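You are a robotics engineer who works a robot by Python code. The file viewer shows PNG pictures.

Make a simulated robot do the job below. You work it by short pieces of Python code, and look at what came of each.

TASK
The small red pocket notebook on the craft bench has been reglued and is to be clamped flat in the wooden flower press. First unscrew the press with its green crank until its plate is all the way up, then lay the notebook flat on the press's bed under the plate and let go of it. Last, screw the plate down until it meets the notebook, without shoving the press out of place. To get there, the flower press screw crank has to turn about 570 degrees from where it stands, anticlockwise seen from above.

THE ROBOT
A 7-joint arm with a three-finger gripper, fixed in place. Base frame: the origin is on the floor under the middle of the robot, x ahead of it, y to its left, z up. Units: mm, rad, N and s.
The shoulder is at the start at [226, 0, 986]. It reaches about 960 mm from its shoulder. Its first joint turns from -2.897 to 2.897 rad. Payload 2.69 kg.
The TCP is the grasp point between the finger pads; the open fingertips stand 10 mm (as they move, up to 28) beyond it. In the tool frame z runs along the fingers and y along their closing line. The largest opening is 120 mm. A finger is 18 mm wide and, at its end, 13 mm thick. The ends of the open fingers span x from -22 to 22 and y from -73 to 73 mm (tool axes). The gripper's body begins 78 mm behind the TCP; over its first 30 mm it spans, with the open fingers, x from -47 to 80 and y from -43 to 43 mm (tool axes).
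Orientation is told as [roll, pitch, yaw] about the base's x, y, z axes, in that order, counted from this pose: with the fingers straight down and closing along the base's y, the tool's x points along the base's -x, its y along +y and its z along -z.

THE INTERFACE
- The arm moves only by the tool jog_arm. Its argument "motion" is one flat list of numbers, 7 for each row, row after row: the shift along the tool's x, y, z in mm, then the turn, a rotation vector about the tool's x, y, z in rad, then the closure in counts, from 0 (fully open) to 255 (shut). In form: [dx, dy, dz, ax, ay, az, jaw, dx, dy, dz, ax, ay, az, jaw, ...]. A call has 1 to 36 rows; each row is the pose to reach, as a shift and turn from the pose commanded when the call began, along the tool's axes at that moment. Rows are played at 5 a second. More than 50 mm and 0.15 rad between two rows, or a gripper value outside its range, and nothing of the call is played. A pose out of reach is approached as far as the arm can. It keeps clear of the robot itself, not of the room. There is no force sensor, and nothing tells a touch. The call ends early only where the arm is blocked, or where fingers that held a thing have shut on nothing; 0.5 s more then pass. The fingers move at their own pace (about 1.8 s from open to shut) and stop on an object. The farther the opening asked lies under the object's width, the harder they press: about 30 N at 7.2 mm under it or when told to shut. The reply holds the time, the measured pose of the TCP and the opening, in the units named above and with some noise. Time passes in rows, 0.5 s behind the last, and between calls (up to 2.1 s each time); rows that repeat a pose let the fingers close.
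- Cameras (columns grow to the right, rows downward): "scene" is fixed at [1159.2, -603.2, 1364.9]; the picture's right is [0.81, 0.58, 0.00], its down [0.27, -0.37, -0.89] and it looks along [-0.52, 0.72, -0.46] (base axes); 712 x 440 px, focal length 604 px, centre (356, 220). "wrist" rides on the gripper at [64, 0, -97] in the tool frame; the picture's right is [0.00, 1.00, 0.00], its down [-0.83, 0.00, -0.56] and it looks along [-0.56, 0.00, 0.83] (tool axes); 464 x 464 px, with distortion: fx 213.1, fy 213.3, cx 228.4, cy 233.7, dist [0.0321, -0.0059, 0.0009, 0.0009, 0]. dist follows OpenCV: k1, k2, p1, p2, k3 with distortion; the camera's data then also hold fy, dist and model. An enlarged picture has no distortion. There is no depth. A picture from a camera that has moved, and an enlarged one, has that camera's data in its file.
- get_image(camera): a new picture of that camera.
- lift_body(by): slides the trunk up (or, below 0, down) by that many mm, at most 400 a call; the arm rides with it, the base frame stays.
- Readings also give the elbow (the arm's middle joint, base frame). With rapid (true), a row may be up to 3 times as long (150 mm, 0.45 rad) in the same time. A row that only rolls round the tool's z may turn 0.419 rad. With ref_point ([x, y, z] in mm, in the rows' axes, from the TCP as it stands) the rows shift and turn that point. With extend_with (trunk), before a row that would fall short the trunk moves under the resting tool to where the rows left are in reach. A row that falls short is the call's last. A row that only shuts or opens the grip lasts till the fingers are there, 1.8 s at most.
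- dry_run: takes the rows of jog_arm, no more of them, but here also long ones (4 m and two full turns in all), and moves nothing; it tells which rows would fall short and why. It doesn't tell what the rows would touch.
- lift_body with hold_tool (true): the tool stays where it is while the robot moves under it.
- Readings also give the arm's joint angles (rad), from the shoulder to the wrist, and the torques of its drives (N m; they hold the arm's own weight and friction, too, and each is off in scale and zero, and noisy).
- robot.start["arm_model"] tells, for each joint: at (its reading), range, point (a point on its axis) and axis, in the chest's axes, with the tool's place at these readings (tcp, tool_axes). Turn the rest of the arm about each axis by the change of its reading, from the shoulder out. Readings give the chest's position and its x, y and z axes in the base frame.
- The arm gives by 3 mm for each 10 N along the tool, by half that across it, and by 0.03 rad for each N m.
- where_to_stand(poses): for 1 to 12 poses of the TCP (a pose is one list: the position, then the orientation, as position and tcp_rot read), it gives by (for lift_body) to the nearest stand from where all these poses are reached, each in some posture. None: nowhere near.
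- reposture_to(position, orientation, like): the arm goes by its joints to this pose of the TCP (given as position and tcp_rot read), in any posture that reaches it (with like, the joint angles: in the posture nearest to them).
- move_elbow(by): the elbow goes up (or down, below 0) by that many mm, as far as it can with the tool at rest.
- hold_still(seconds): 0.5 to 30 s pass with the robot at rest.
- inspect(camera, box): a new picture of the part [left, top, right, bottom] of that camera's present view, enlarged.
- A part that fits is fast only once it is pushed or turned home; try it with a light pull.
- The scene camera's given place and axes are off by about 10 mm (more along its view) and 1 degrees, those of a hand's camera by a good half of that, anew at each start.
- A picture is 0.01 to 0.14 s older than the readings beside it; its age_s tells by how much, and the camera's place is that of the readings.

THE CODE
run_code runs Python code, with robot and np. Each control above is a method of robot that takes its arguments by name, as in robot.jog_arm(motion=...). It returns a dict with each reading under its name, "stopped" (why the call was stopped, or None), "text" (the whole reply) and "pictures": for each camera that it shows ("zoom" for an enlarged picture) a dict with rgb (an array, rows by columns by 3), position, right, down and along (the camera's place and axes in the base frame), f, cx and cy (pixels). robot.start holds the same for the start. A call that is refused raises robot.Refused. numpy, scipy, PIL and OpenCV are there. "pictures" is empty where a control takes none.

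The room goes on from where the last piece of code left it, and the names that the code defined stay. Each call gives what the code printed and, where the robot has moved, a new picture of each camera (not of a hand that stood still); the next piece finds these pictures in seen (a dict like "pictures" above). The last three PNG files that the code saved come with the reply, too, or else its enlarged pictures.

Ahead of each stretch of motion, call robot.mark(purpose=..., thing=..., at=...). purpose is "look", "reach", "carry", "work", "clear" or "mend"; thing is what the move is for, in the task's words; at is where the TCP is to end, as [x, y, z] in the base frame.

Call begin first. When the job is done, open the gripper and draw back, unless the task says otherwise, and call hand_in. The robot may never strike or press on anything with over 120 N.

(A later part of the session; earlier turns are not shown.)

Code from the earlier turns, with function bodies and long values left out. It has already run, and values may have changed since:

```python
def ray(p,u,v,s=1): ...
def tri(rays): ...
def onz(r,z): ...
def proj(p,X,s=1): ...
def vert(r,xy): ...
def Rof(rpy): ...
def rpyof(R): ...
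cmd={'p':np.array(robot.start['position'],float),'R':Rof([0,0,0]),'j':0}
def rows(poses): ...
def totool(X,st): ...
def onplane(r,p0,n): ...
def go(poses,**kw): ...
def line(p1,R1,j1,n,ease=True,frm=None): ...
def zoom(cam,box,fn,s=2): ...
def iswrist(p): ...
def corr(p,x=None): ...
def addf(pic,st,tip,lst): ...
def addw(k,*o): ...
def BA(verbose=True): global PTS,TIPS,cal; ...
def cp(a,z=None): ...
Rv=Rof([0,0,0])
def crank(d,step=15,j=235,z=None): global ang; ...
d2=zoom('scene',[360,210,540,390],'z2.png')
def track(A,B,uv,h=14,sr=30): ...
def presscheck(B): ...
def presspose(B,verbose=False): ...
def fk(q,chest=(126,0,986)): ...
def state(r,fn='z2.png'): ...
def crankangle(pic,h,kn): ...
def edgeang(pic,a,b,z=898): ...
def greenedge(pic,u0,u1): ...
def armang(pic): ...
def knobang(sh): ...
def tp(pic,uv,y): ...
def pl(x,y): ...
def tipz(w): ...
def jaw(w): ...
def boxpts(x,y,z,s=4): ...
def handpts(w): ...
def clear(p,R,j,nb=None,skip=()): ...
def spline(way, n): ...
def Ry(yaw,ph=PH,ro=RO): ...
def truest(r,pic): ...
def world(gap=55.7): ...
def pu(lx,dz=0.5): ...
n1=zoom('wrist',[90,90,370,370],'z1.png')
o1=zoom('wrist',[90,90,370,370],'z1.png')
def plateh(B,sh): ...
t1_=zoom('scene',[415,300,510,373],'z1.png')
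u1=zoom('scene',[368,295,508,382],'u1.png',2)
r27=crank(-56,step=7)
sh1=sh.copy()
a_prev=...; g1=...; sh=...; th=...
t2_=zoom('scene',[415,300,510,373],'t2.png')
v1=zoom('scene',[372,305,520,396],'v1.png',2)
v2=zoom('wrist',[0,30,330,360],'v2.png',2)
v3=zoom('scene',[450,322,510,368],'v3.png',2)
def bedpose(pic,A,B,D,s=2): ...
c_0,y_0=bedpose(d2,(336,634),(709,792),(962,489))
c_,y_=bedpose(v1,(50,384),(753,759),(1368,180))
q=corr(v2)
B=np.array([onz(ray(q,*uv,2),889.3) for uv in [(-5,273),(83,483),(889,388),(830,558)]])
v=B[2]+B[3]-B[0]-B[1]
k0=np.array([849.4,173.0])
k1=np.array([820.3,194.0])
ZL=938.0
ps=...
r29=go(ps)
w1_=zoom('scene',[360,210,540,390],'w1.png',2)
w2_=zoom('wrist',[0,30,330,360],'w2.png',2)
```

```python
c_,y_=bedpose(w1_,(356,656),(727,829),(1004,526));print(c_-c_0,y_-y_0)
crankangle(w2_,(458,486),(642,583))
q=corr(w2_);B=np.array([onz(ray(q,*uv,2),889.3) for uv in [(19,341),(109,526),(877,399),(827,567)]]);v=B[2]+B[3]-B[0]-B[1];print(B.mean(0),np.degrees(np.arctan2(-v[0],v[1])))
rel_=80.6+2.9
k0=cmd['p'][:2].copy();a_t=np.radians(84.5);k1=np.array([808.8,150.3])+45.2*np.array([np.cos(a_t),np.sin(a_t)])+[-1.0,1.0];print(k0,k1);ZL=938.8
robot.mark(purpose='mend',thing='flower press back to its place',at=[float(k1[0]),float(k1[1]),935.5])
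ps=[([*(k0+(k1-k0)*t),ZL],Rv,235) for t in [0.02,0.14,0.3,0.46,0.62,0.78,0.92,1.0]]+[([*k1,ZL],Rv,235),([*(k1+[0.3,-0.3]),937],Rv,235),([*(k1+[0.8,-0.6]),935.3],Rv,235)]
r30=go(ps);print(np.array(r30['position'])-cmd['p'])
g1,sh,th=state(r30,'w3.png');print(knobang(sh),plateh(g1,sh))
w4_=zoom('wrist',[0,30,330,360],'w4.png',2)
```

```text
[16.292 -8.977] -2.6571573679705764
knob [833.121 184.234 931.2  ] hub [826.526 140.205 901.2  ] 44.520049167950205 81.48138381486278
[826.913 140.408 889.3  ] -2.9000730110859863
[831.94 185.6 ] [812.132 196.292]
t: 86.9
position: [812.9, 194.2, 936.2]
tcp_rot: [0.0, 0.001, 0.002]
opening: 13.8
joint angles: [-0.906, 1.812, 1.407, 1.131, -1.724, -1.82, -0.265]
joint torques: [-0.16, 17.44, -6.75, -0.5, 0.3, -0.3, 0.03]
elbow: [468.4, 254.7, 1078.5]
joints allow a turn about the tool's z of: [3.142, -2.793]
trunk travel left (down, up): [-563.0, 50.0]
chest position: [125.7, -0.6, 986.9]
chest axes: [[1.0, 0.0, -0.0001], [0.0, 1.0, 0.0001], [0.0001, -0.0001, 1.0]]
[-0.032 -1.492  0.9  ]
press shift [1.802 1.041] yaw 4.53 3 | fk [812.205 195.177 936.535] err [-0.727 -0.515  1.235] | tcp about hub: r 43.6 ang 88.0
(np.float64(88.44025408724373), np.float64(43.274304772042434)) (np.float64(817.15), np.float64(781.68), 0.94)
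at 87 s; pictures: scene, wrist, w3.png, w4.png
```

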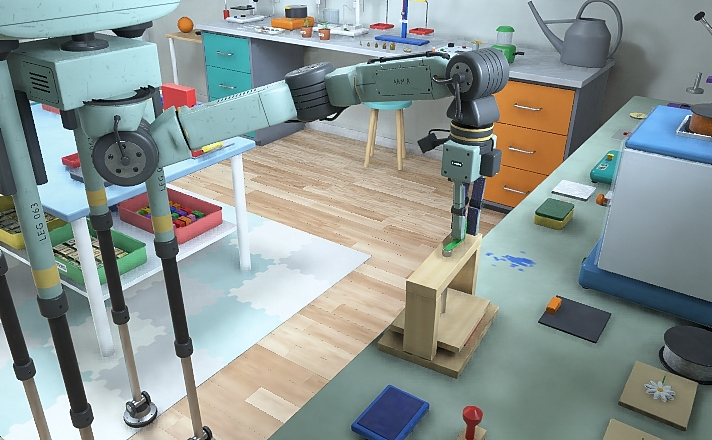

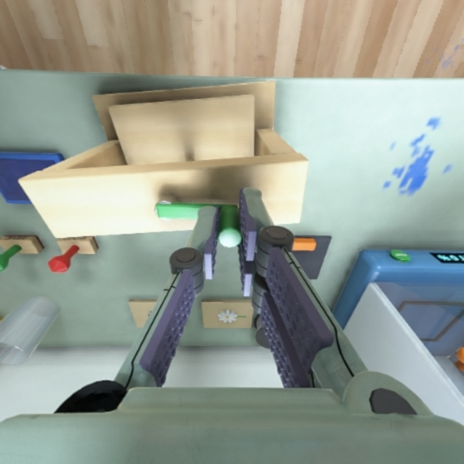

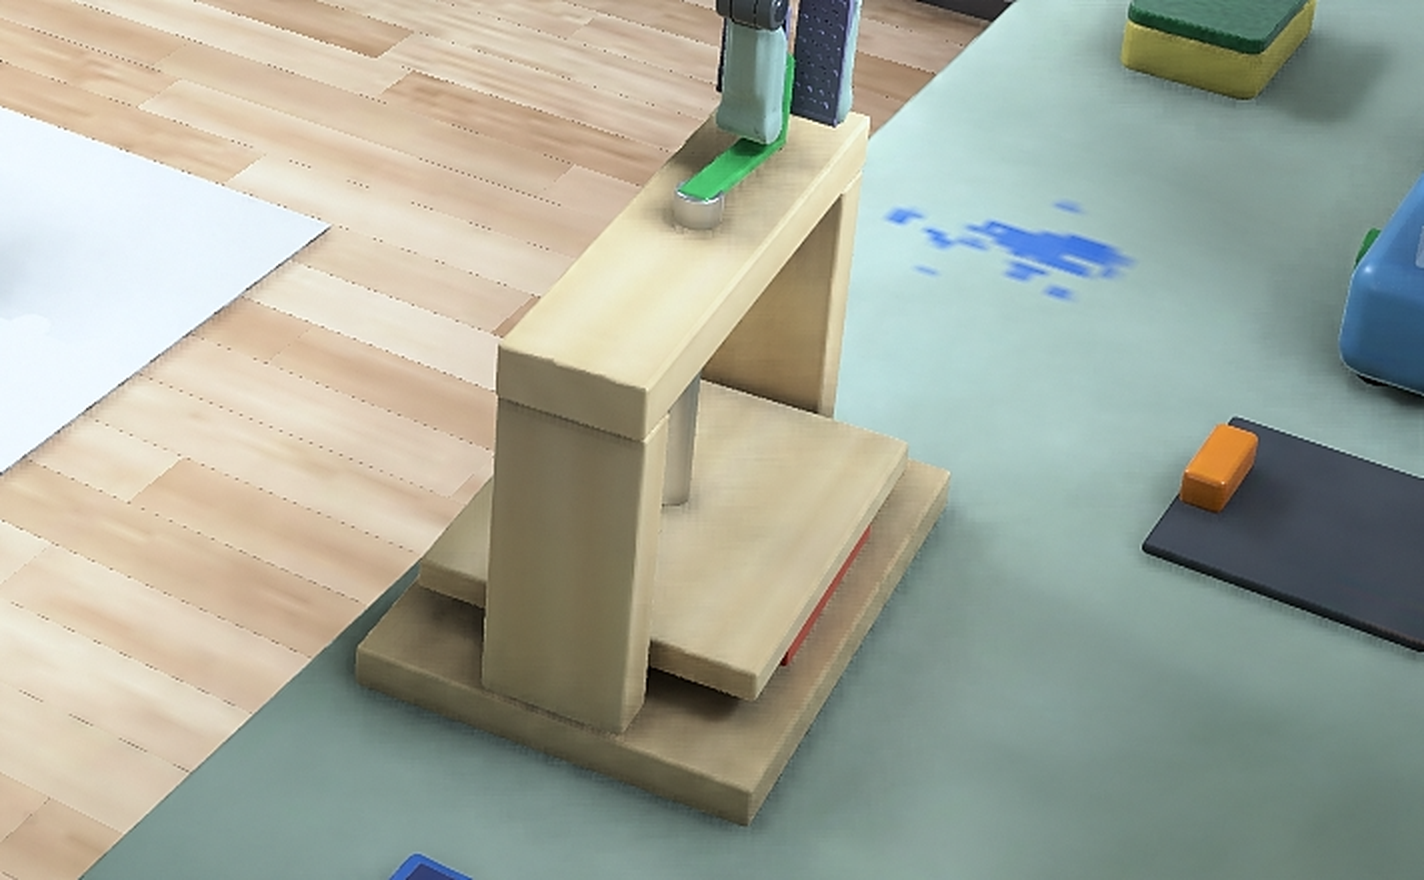

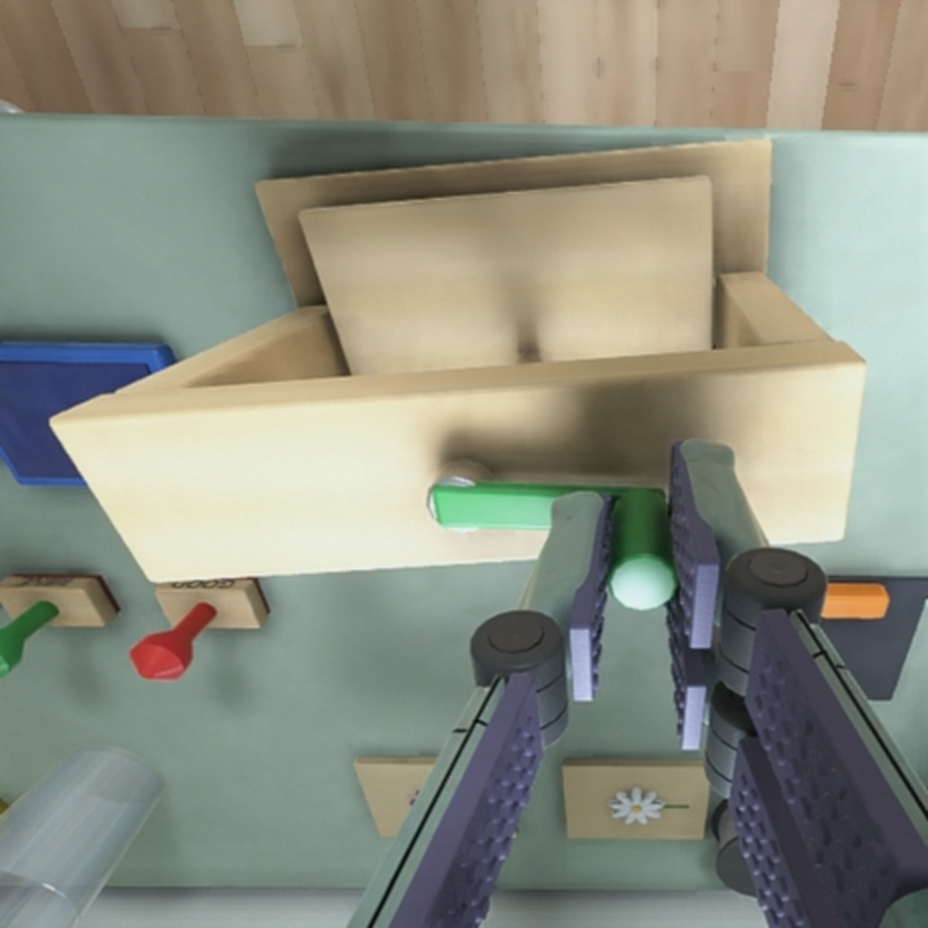

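```python
c_,y_=bedpose(g1,(355,651),(751,793),(951,471));print(c_-c_0,y_-y_0)
crankangle(w4_,(459,505),(642,582))
q=corr(w4_);B=np.array([onz(ray(q,*uv,2),889.3) for uv in [(48,420),(153,583),(867,363),(843,540)]]);v=B[2]+B[3]-B[0]-B[1];print(B.mean(0),np.degrees(np.arctan2(-v[0],v[1])))
cc=np.array([811.5,150.2]);RAD=45.8;ang=88.0;ZC=933.0
robot.mark(purpose='work',thing='green crank of the flower press',at=[float(x) for x in cp(76)])
r31=go([(cp(88),Rv,235)]+[(cp(a),Rv,235) for a in [85.5,83,80.5,78.5,76.5]]);ang=76.5
g1,sh,th=state(r31,'x1.png');print(knobang(sh),plateh(g1,sh))
x2_=zoom('wrist',[0,30,330,360],'x2.png',2)
```

```text
[1.172 2.197] 5.0012242301732
knob [812.95 194.56 931.2 ] hub [811.579 150.012 901.2  ] 44.56960525314086 88.23744265525663
[811.768 150.727 889.3  ] 4.99539082724062
t: 88.4
position: [819.2, 194.6, 936.4]
tcp_rot: [-0.001, 0.009, -0.005]
opening: 13.8
joint angles: [-0.876, 1.81, 1.412, 1.084, -1.714, -1.829, -0.241]
joint torques: [0.41, 15.76, -5.24, -0.65, 0.67, 1.0, -0.03]
elbow: [477.2, 245.6, 1078.3]
joints allow a turn about the tool's z of: [3.142, -2.793]
trunk travel left (down, up): [-563.0, 50.0]
chest position: [126.1, 0.5, 986.4]
chest axes: [[1.0, 0.0, 0.0008], [0.0, 1.0, 0.0002], [-0.0008, -0.0002, 1.0]]
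press shift [1.765 1.068] yaw 4.54 3 | fk [819.459 195.779 935.373] err [-2.733  1.045  2.373] | tcp about hub: r 44.8 ang 79.2
(np.float64(79.70152176549401), np.float64(43.685476767363696)) (np.float64(817.15), np.float64(781.41), 0.94)
at 88 s; pictures: scene, wrist, x1.png, x2.png
```

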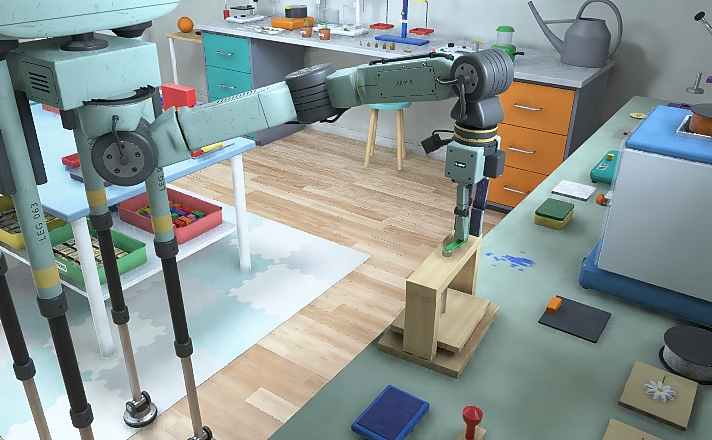

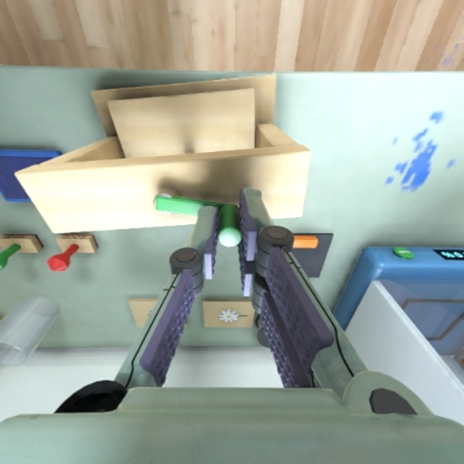

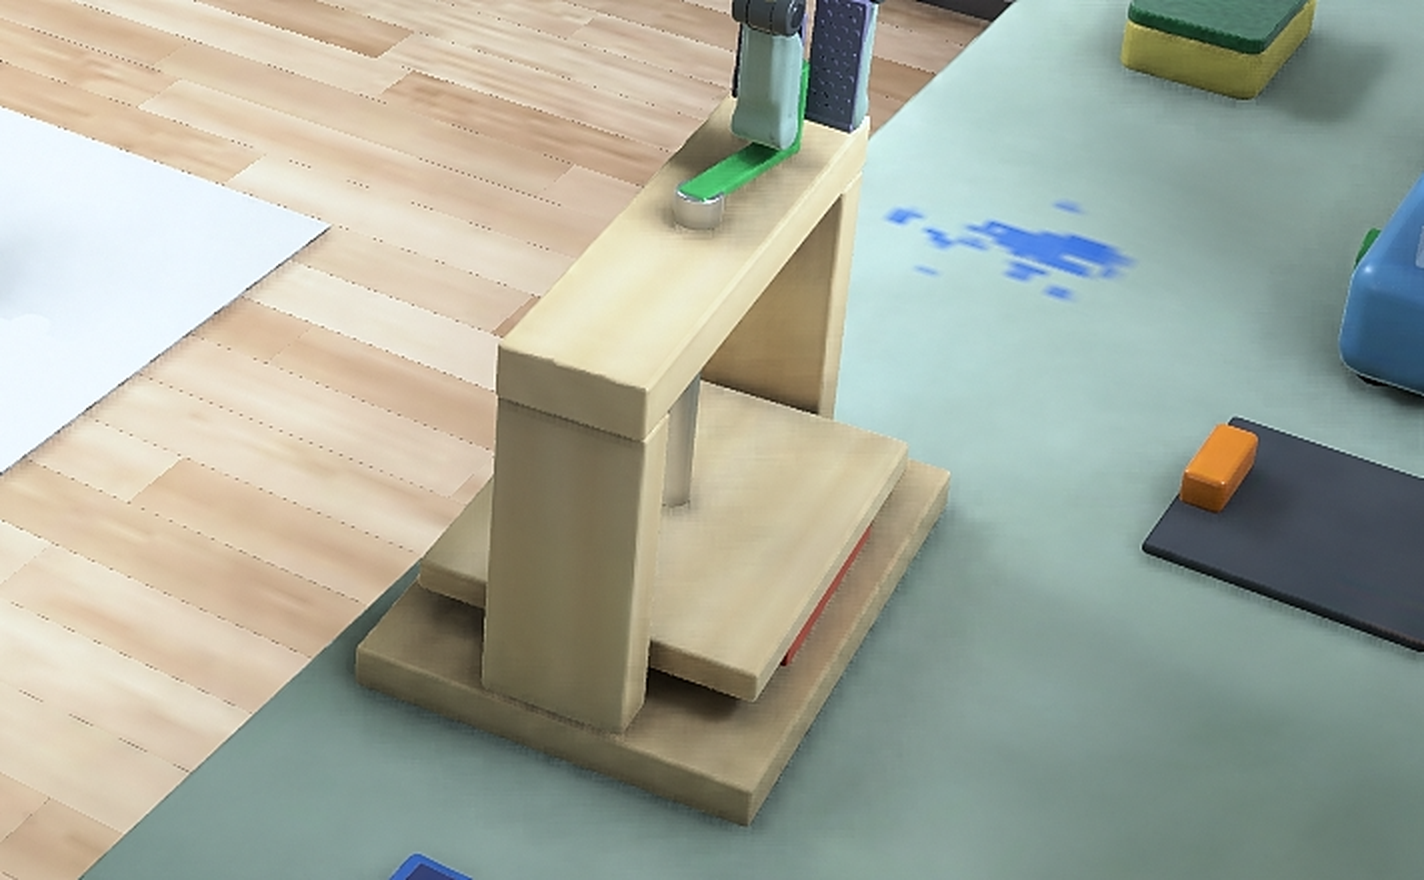

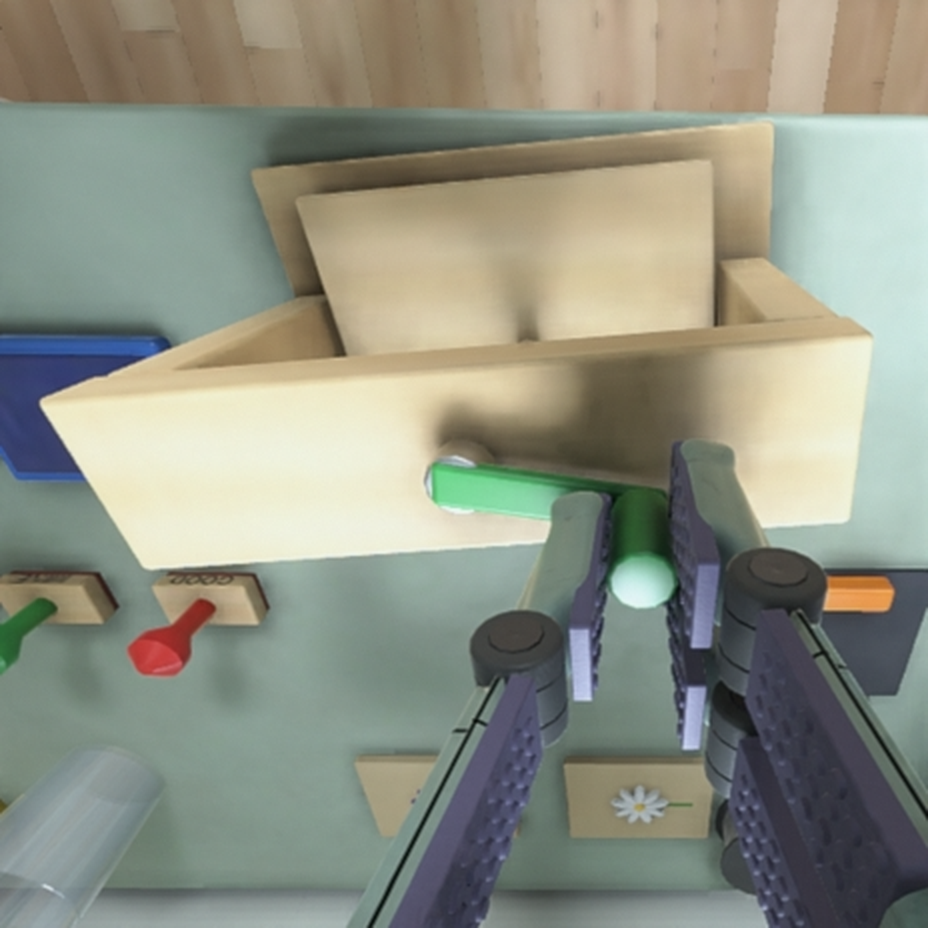

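```python
crankangle(x2_,(458,484),(642,581))
sh1=sh.copy();th1=th;a_prev=knobang(sh)[0]
y0_=zoom('scene',[435,318,505,372],'y0.png',2)
r32=crank(-3,step=1.5)
g1,sh,th=state(r32,'y1.png');print(knobang(sh),plateh(g1,sh),sh-sh1,th-th1)
y2_=zoom('wrist',[0,30,330,360],'y2.png',2)
y3_=zoom('scene',[435,318,505,372],'y3.png',2)
```

```text
knob [819.288 194.301 931.2  ] hub [812.249 150.458 901.2  ] 44.404356606781604 80.87854548733152
t: 89.0
position: [820.7, 195.4, 937.8]
tcp_rot: [0.001, 0.013, -0.003]
opening: 13.8
joint angles: [-0.864, 1.81, 1.414, 1.066, -1.71, -1.833, -0.236]
joint torques: [1.4, 16.08, -5.61, -0.24, 0.53, 1.67, -0.1]
elbow: [480.3, 242.0, 1079.0]
joints allow a turn about the tool's z of: [3.142, -2.793]
trunk travel left (down, up): [-563.0, 50.0]
chest position: [125.9, 0.5, 986.5]
chest axes: [[1.0, 0.0001, 0.001], [-0.0001, 1.0, 0.0001], [-0.001, -0.0001, 1.0]]
cmd ang 73.5 73.5 turned -197.5 meas ang 78.49518467374114 rad 46.12678180840283 err [-3.808  1.286  4.8  ]
press shift [2.016 1.257] yaw 4.61 3 | fk [821.776 195.338 935.56 ] err [-2.732  1.224  2.56 ] | tcp about hub: r 45.1 ang 77.2
(np.float64(78.45972720547505), np.float64(45.08560298508054)) (np.float64(817.15), np.float64(781.26), 0.94) [0.251 0.189] 0.06096020564991633
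at 89 s; pictures: scene, wrist, y1.png, y2.png, y3.png
```

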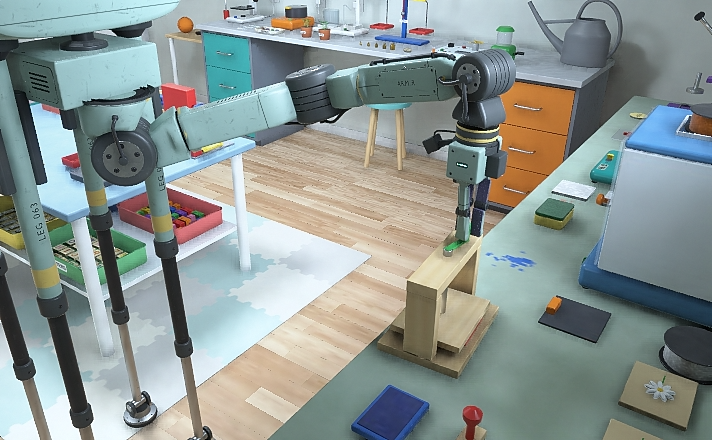

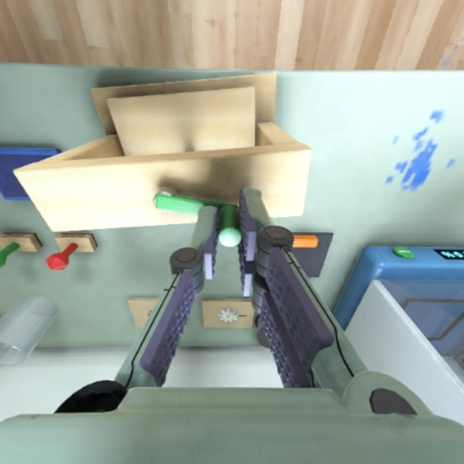

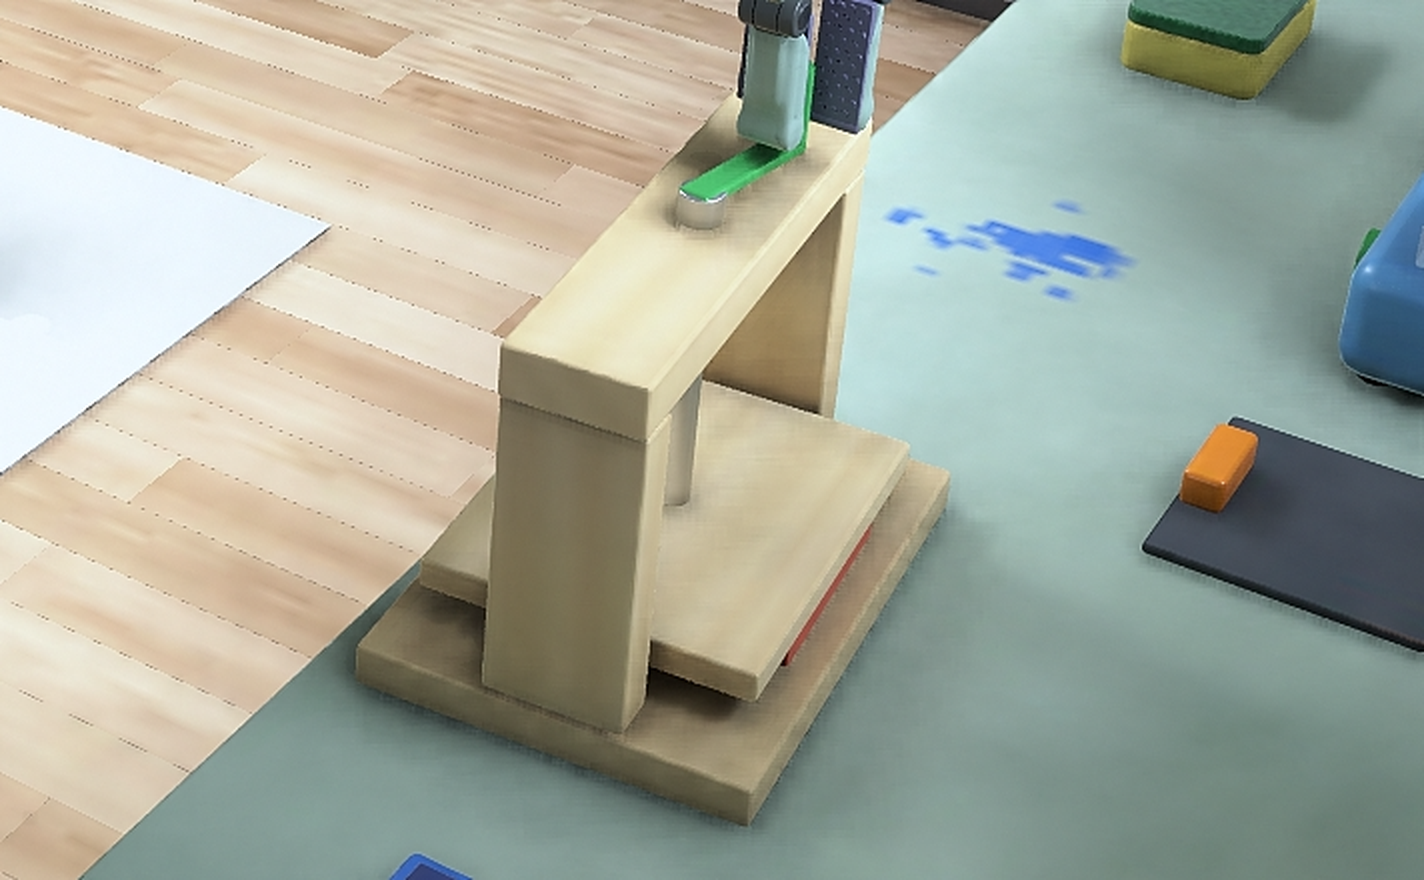

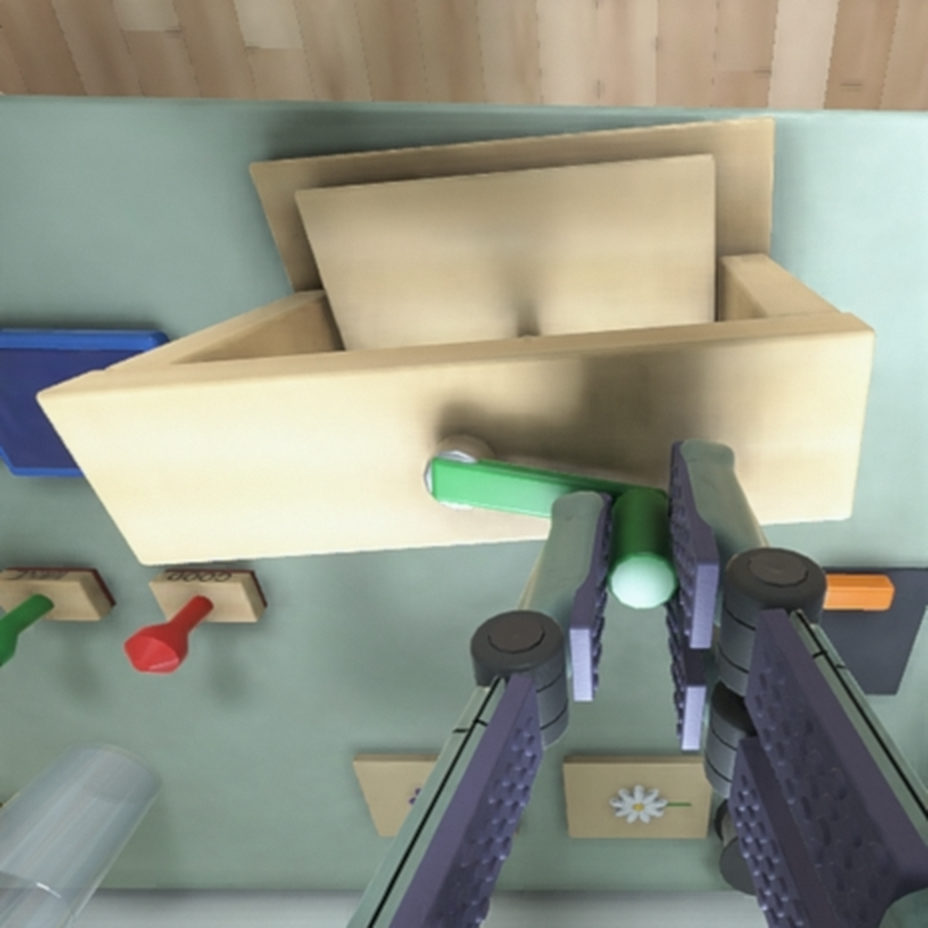

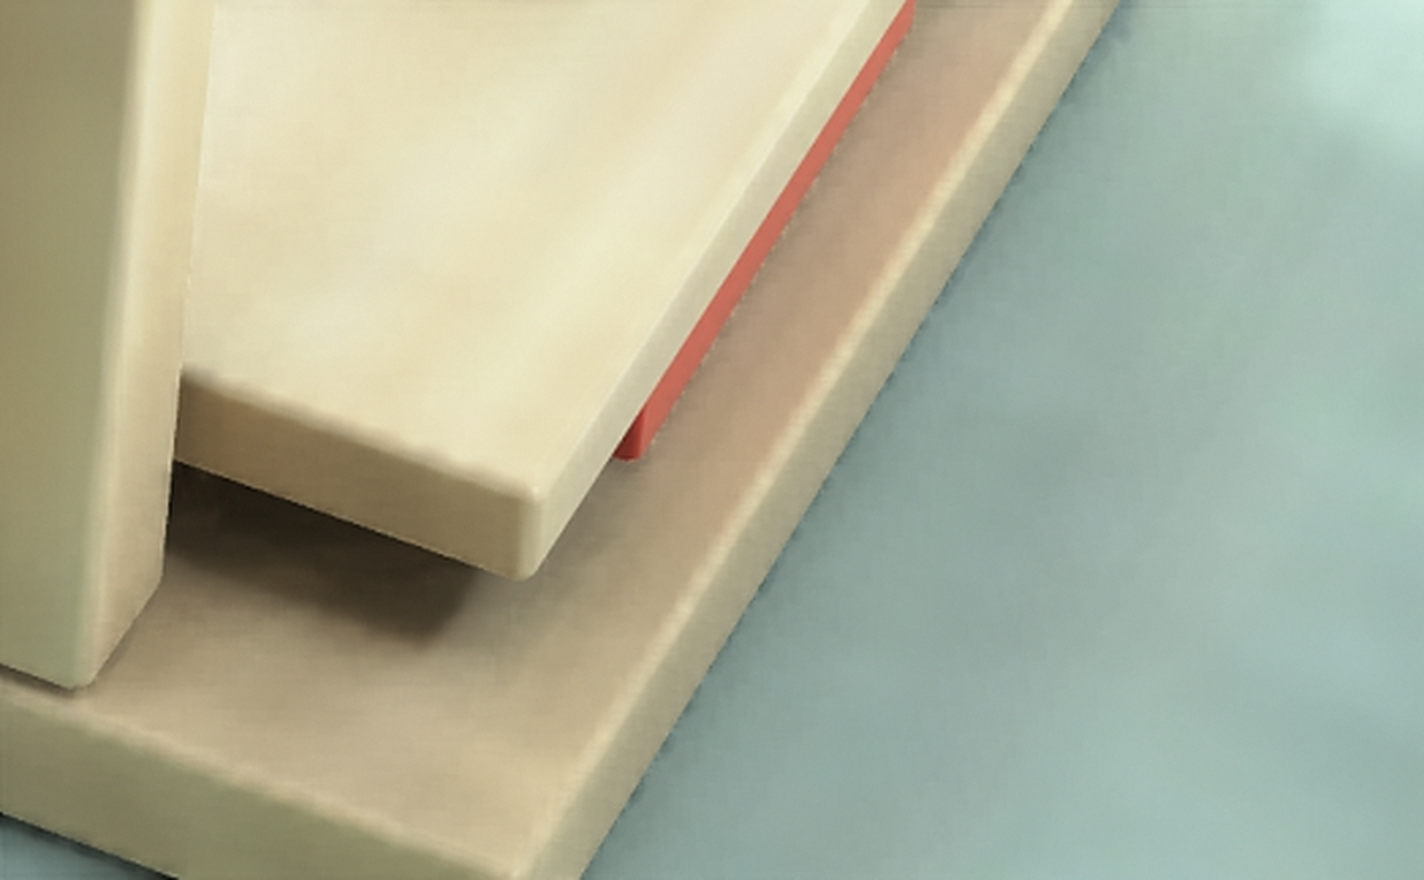

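```python
crankangle(y2_,(458,479),(642,581))
pr=np.array([822.3,194.8,935.2])
end=np.array([745,170,1030.])
robot.mark(purpose='clear',thing='green crank of the flower press',at=[float(x) for x in end])
rel=[(pr,Rv,235),(pr,Rv,jaw(36)),(pr+[0,0,14],Rv,jaw(44)),(pr+[-1,0,38],Rv,jaw(58))]
away=spline([None,rel[-1],([810,191,1002],Rv,jaw(85)),(end,Rv,0)],5)
print(min(clear(p,R,j,skip=['knob','arm'])[0] for p,R,j in rel+away),robot.dry_run(motion=rows(rel+away))['text'])
r33=go(rel+away)
g1,sh,th=state(r33,'f1.png');print(plateh(g1,sh))
ff=zoom('wrist',[90,100,330,340],'f2.png',2)
f3_=zoom('scene',[435,318,505,372],'f3.png',2)
print('plate corner vs before release',track(y3_,f3_,(265,270),h=25,sr=10),track(y0_,f3_,(265,270),h=25,sr=10),'post',track(y3_,f3_,(45,330),h=25,sr=10),track(y0_,f3_,(45,330),h=25,sr=10))
```

```text
knob [820.747 195.684 931.2  ] hub [812.372 152.025 901.2  ] 44.454681151133016 79.1415079790996
(17.8, 'double', 'beam') every row is in reach
t: 91.7
position: [743.9, 170.2, 1031.2]
tcp_rot: [0.002, -0.002, -0.001]
opening: 120.2
joint angles: [-1.037, 1.948, 1.274, 1.321, -1.883, -1.932, -0.396]
joint torques: [0.0, 15.32, -6.45, -1.39, 0.14, -0.18, 0.04]
elbow: [423.5, 267.7, 1128.1]
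joints allow a turn about the tool's z of: [3.316, -2.618]
trunk travel left (down, up): [-563.0, 50.0]
chest position: [126.7, 0.5, 987.1]
chest axes: [[1.0, 0.0, -0.0002], [0.0, 1.0, -0.0001], [0.0002, 0.0001, 1.0]]
press shift [2.7  1.56] yaw 4.19 3 | fk [ 744.112  170.225 1031.757] err [-0.888  0.225  1.757] | tcp about hub: r 70.4 ang 164.7
(np.float64(817.15), np.float64(781.44), 0.94)
plate corner vs before release (array([ 0.991, -0.125]), 1.0) (array([ 1.928, -0.062]), 1.0) post (array([0.883, 0.402]), 0.98) (array([ 1.459, -0.52 ]), 0.98)
at 92 s; pictures: scene, wrist, f1.png, f2.png, f3.png
```

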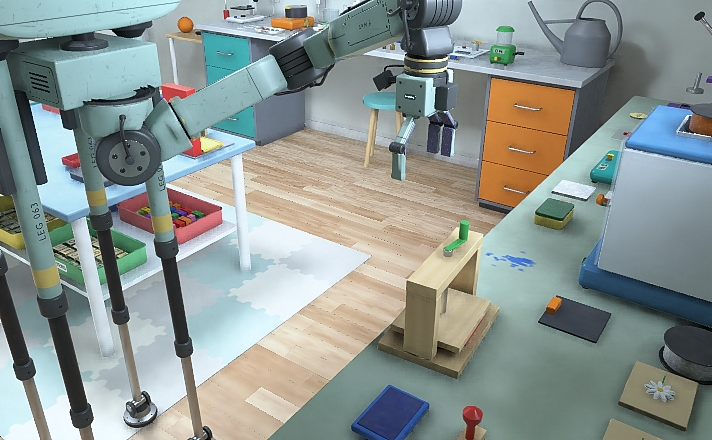

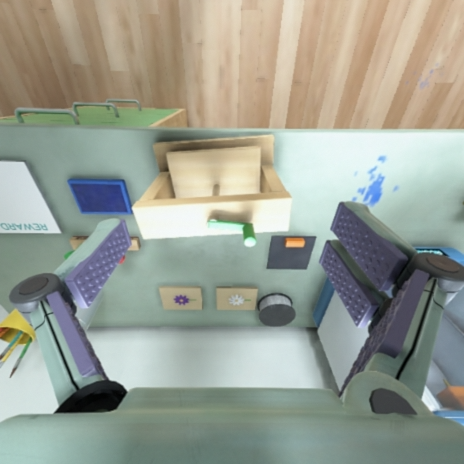

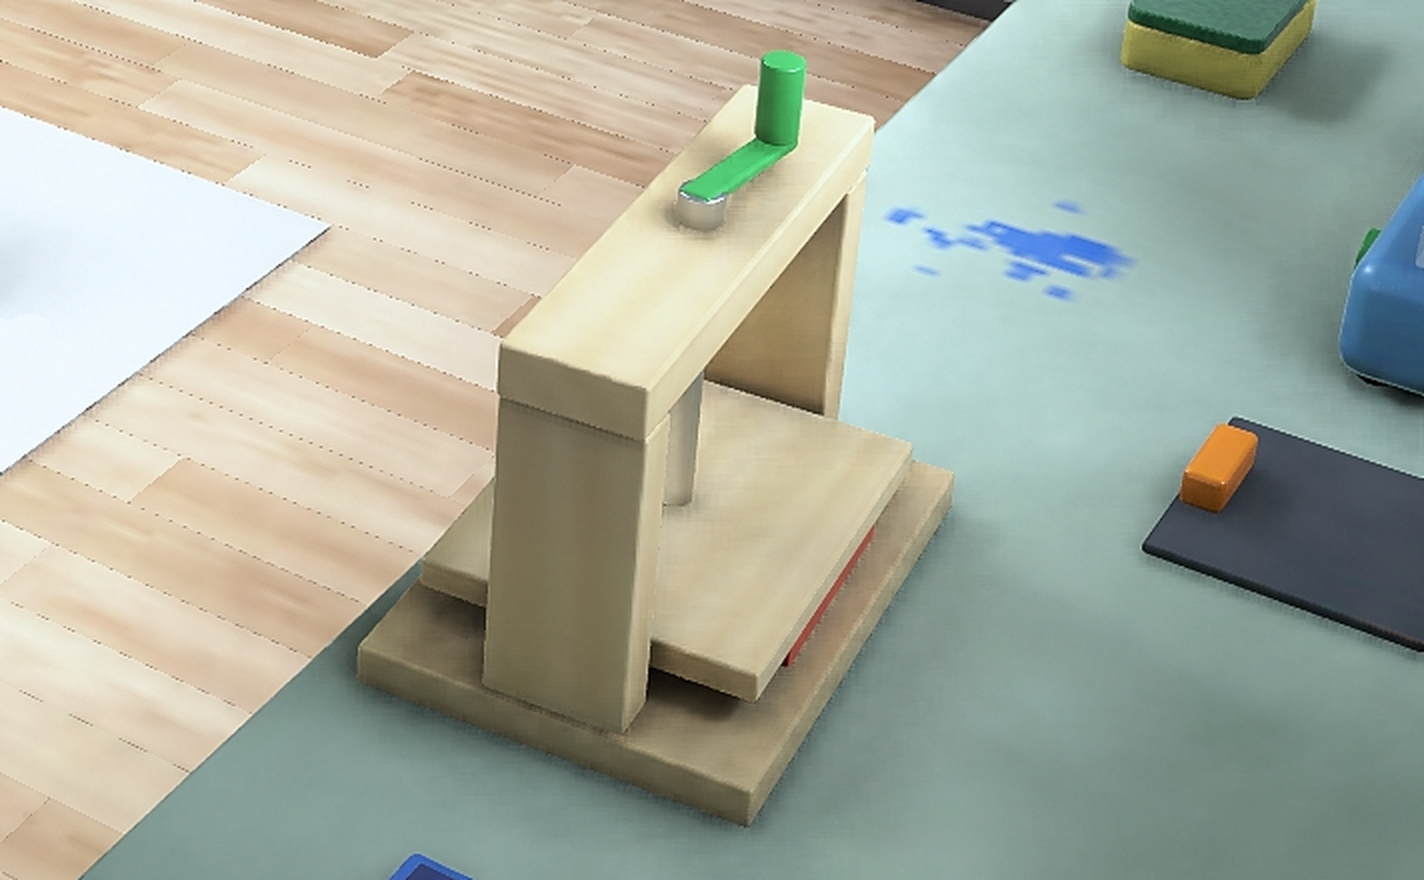

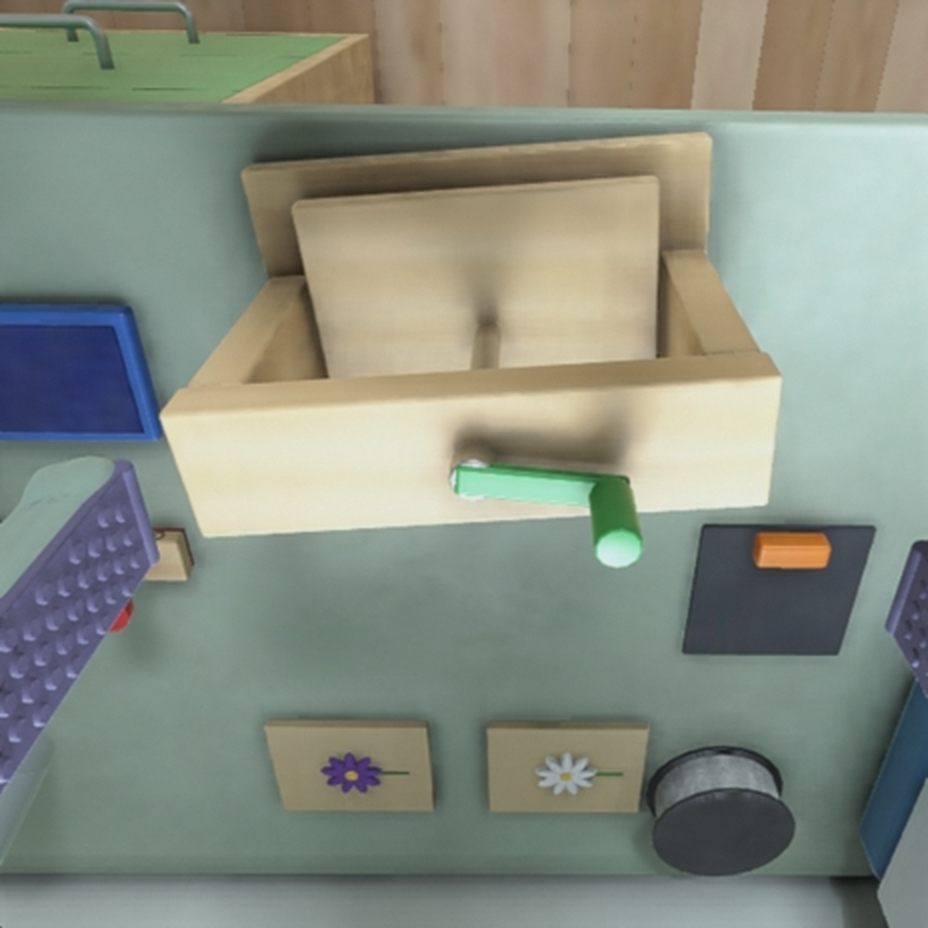

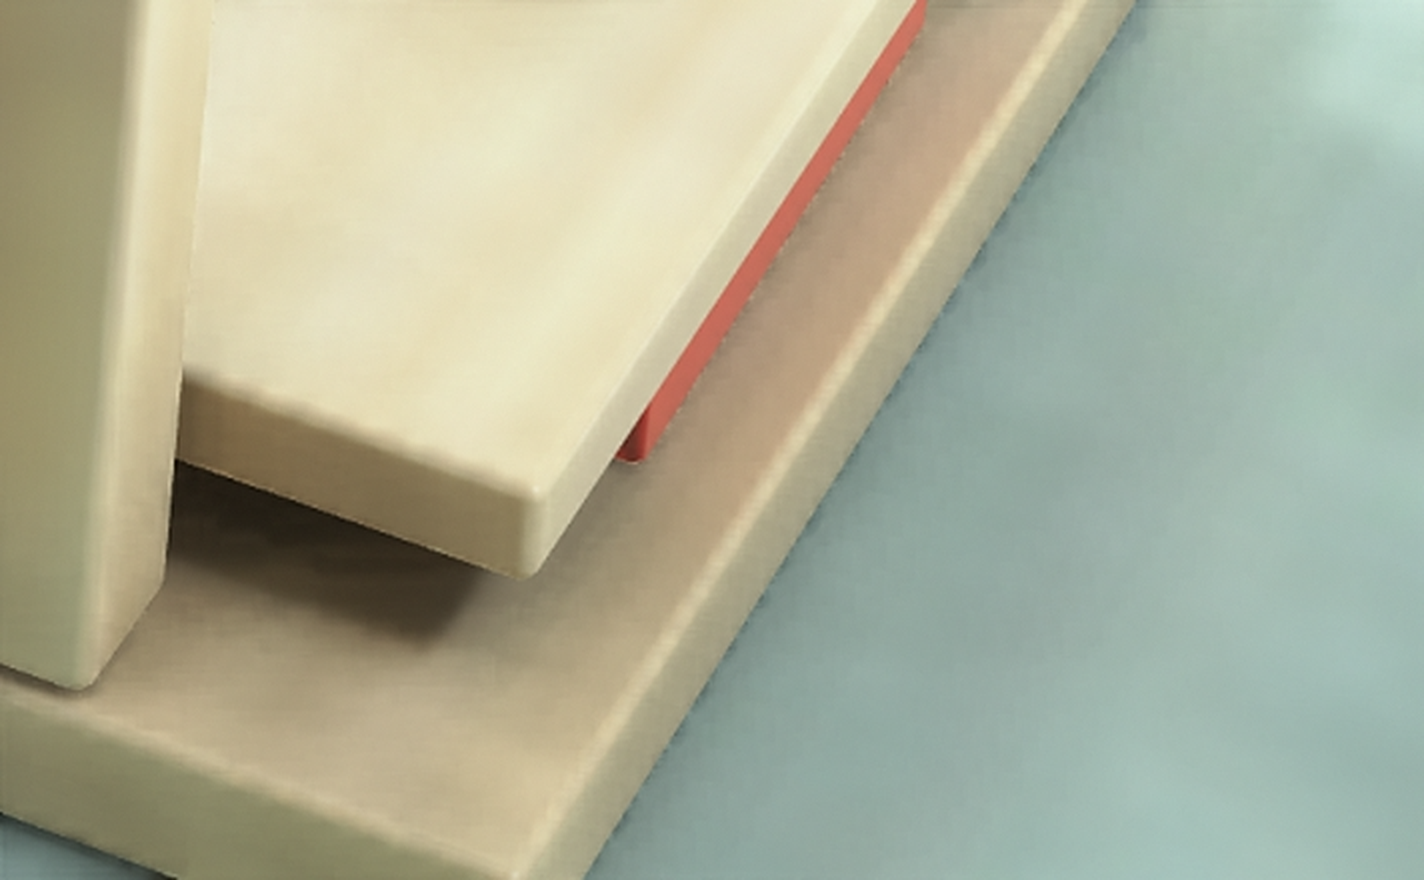

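```python
crankangle(ff,(473,480),(618,547))
q=corr(ff);B=np.array([onz(ray(q,*uv,2),889.3) for uv in [(159,415),(202,537),(782,376),(768,504)]]);v=B[2]+B[3]-B[0]-B[1];print(B.mean(0),np.degrees(np.arctan2(-v[0],v[1])))
ka=robot.inspect(camera='scene',box=[420,205,500,270])['pictures']['zoom']
robot.hold_still(seconds=1.5)
kb=zoom('scene',[420,205,500,270],'kb.png',2)
uv=proj(corr(ka),[819,196,925]);print(uv,track(ka,kb,uv,h=45,sr=10))
A=robot.start['pictures']['scene'];Bp=robot.get_image(camera='scene')['pictures']['scene']
for k,uv in dict(pad=(390,410),stamp=(472,418),card=(660,392),black=(556,308),spool=(682,355),sponge=(554,212)).items(): print(k,track(A,Bp,uv,h=12,sr=6))
```

```text
knob [815.685 195.683 931.2  ] hub [811.516 151.508 901.2  ] 44.37057335429621 84.60816973144404
[811.583 151.577 889.3  ] 4.548411630950591
[393.594 144.813] (array([-0.003, -0.002]), 1.0)
pad (array([0.043, 0.091]), 0.94)
stamp (array([ 0.004, -0.038]), 0.98)
card (array([ 0.161, -0.035]), 0.97)
black (array([0.014, 0.005]), 1.0)
spool (array([-0.042,  0.008]), 0.99)
sponge (array([-0.027, -0.016]), 1.0)
at 93 s; pictures: scene, wrist, kb.png
```

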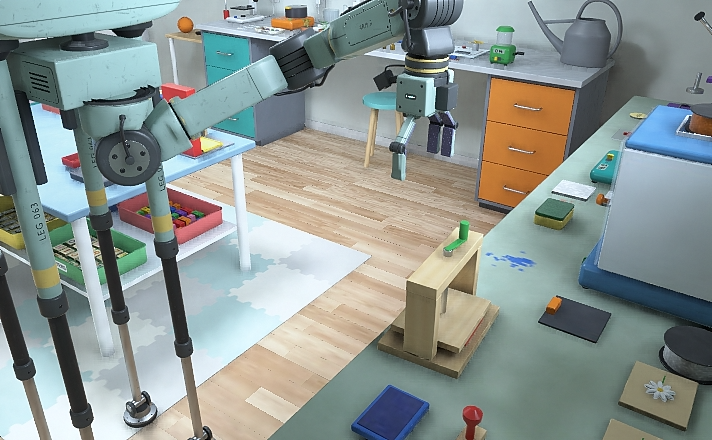

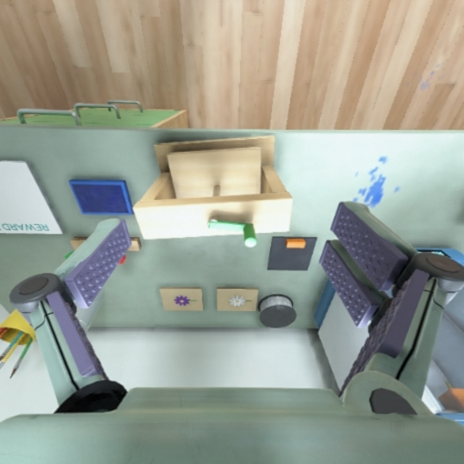

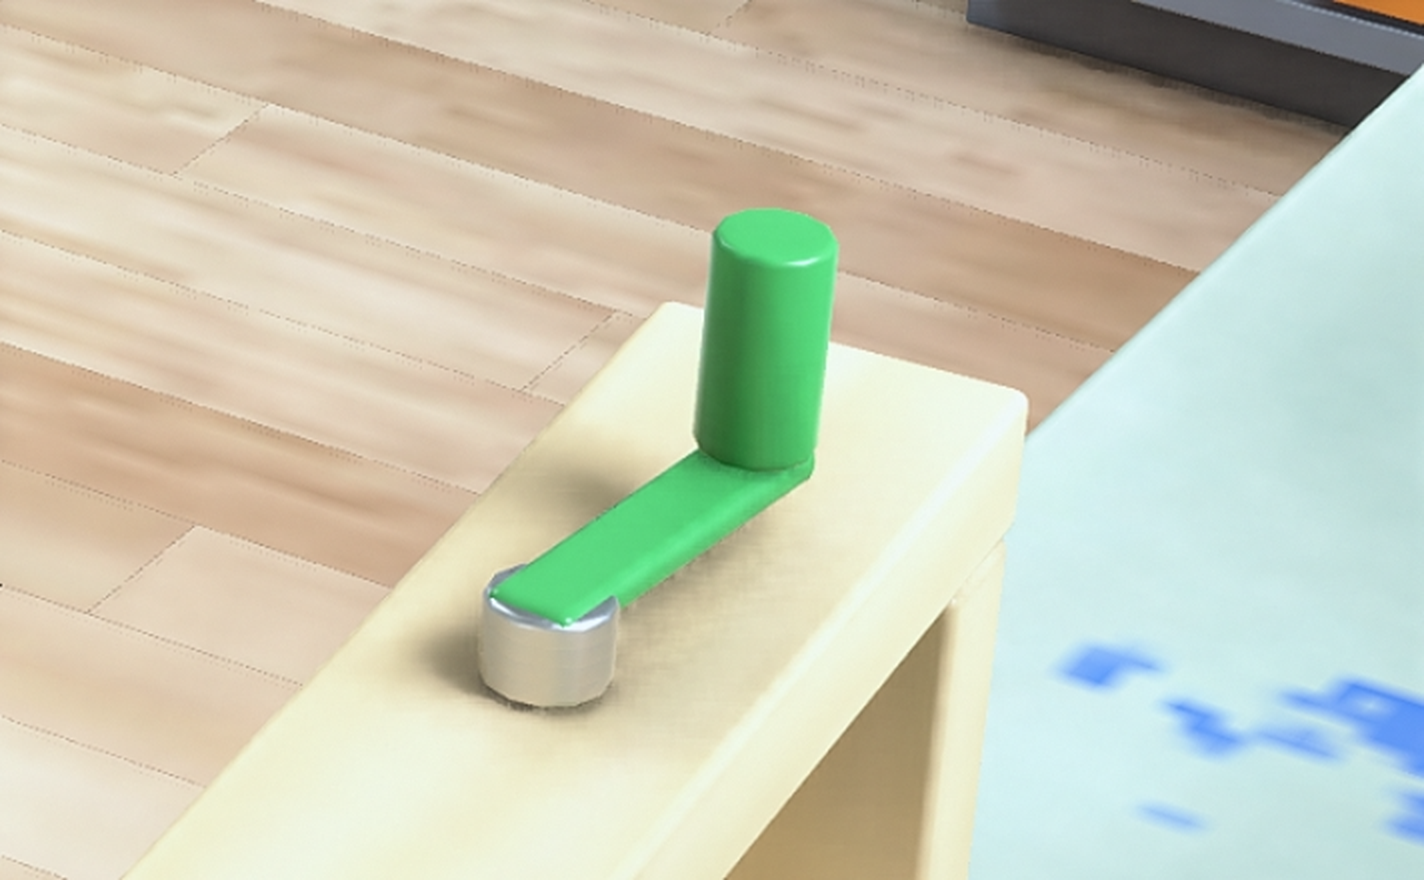

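```python
def strip(pic):
    im=pic['rgb'].astype(float);red=im[...,0]-im[...,1];m=red>70
    from scipy import ndimage as ni
    lab,n=ni.label(m);k=np.argmax(np.bincount(lab.ravel())[1:])+1;m=lab==k
    vs=np.where(m.any(1))[0];n=len(vs);vs=vs[int(n*0.2):int(n*0.8)];L=[];Rr=[]
    G=im[...,1]
    for v in vs:
        us=np.where(m[v])[0];a,b=us.min(),us.max()
        for u,sgn,out in [(a,-1,L),(b,1,Rr)]:
            idx=u+sgn*np.arange(-3,6);g=G[v,idx];gi=g[0];go_=g[-2:].mean()
            out.append((u+sgn*(-3.5+np.sum((go_-g)/(go_-gi))),v))
    q=corr(pic);res=[]
    for P in (np.array(L),np.array(Rr)):
        k,b=np.polyfit(P[:,1],P[:,0],1);res.append([ray(q,k*v+b,v) for v in (vs[0],vs[-1],vs.mean())])
    p1,p2=[onz(r,766.5) for r in res[0][:2]];e=(p1-p2)/np.linalg.norm(p1-p2);nx=np.array([e[1],-e[0],0])
    sl_=[r[2][1][2]/(r[2][1]@nx) for r in res];H=q['position'][2]-755.3;D=H/sl_[1]
    return np.degrees(np.arctan2(-e[0],e[1])),sl_[0],H-D*sl_[0]
ex_=[robot.inspect(camera='scene',box=b)['pictures']['zoom'] for b in ([435,318,505,372],[415,300,510,373],[440,315,500,361])]
for nm,p in [('81.3',t1_),('76.1',t2_),('76.1',v3),('75.9',y0_),('74.1',y3_),('80',f3_)]+[('80',e) for e in ex_]: print(nm,np.array(strip(p)))
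```

```text
81.3 [0.899 2.177 7.744]
76.1 [-6.133  1.76   8.382]
76.1 [-6.087  1.764  8.39 ]
75.9 [5.035 2.76  6.523]
74.1 [5.04  2.764 6.27 ]
80 [4.58  2.694 6.704]
80 [4.573 2.693 6.698]
80 [4.643 2.703 6.822]
80 [4.61  2.698 6.691]
at 93 s; pictures: 213_zoom.png, 214_zoom.png, 215_zoom.png
```

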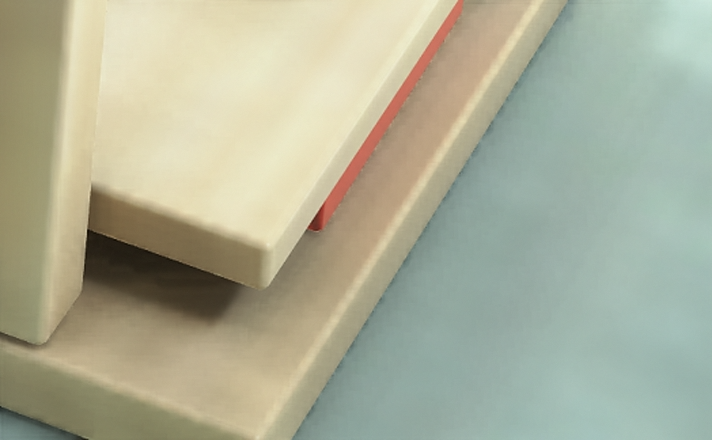

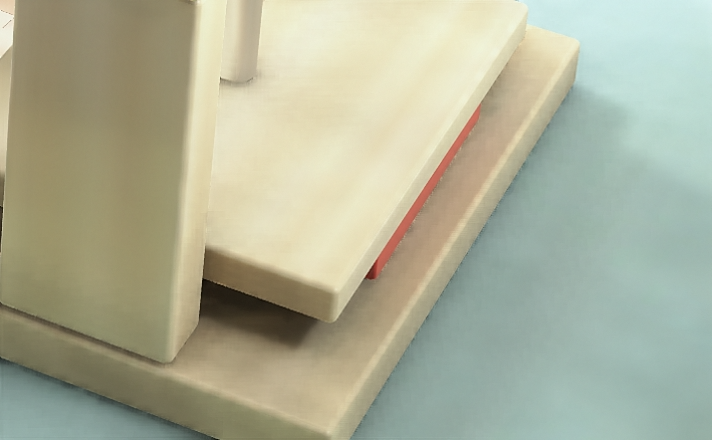

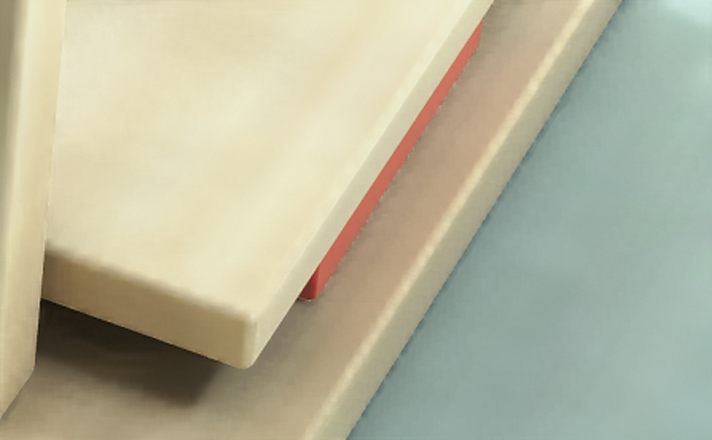

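Request:
hand_in()

```text
Handed in.
```

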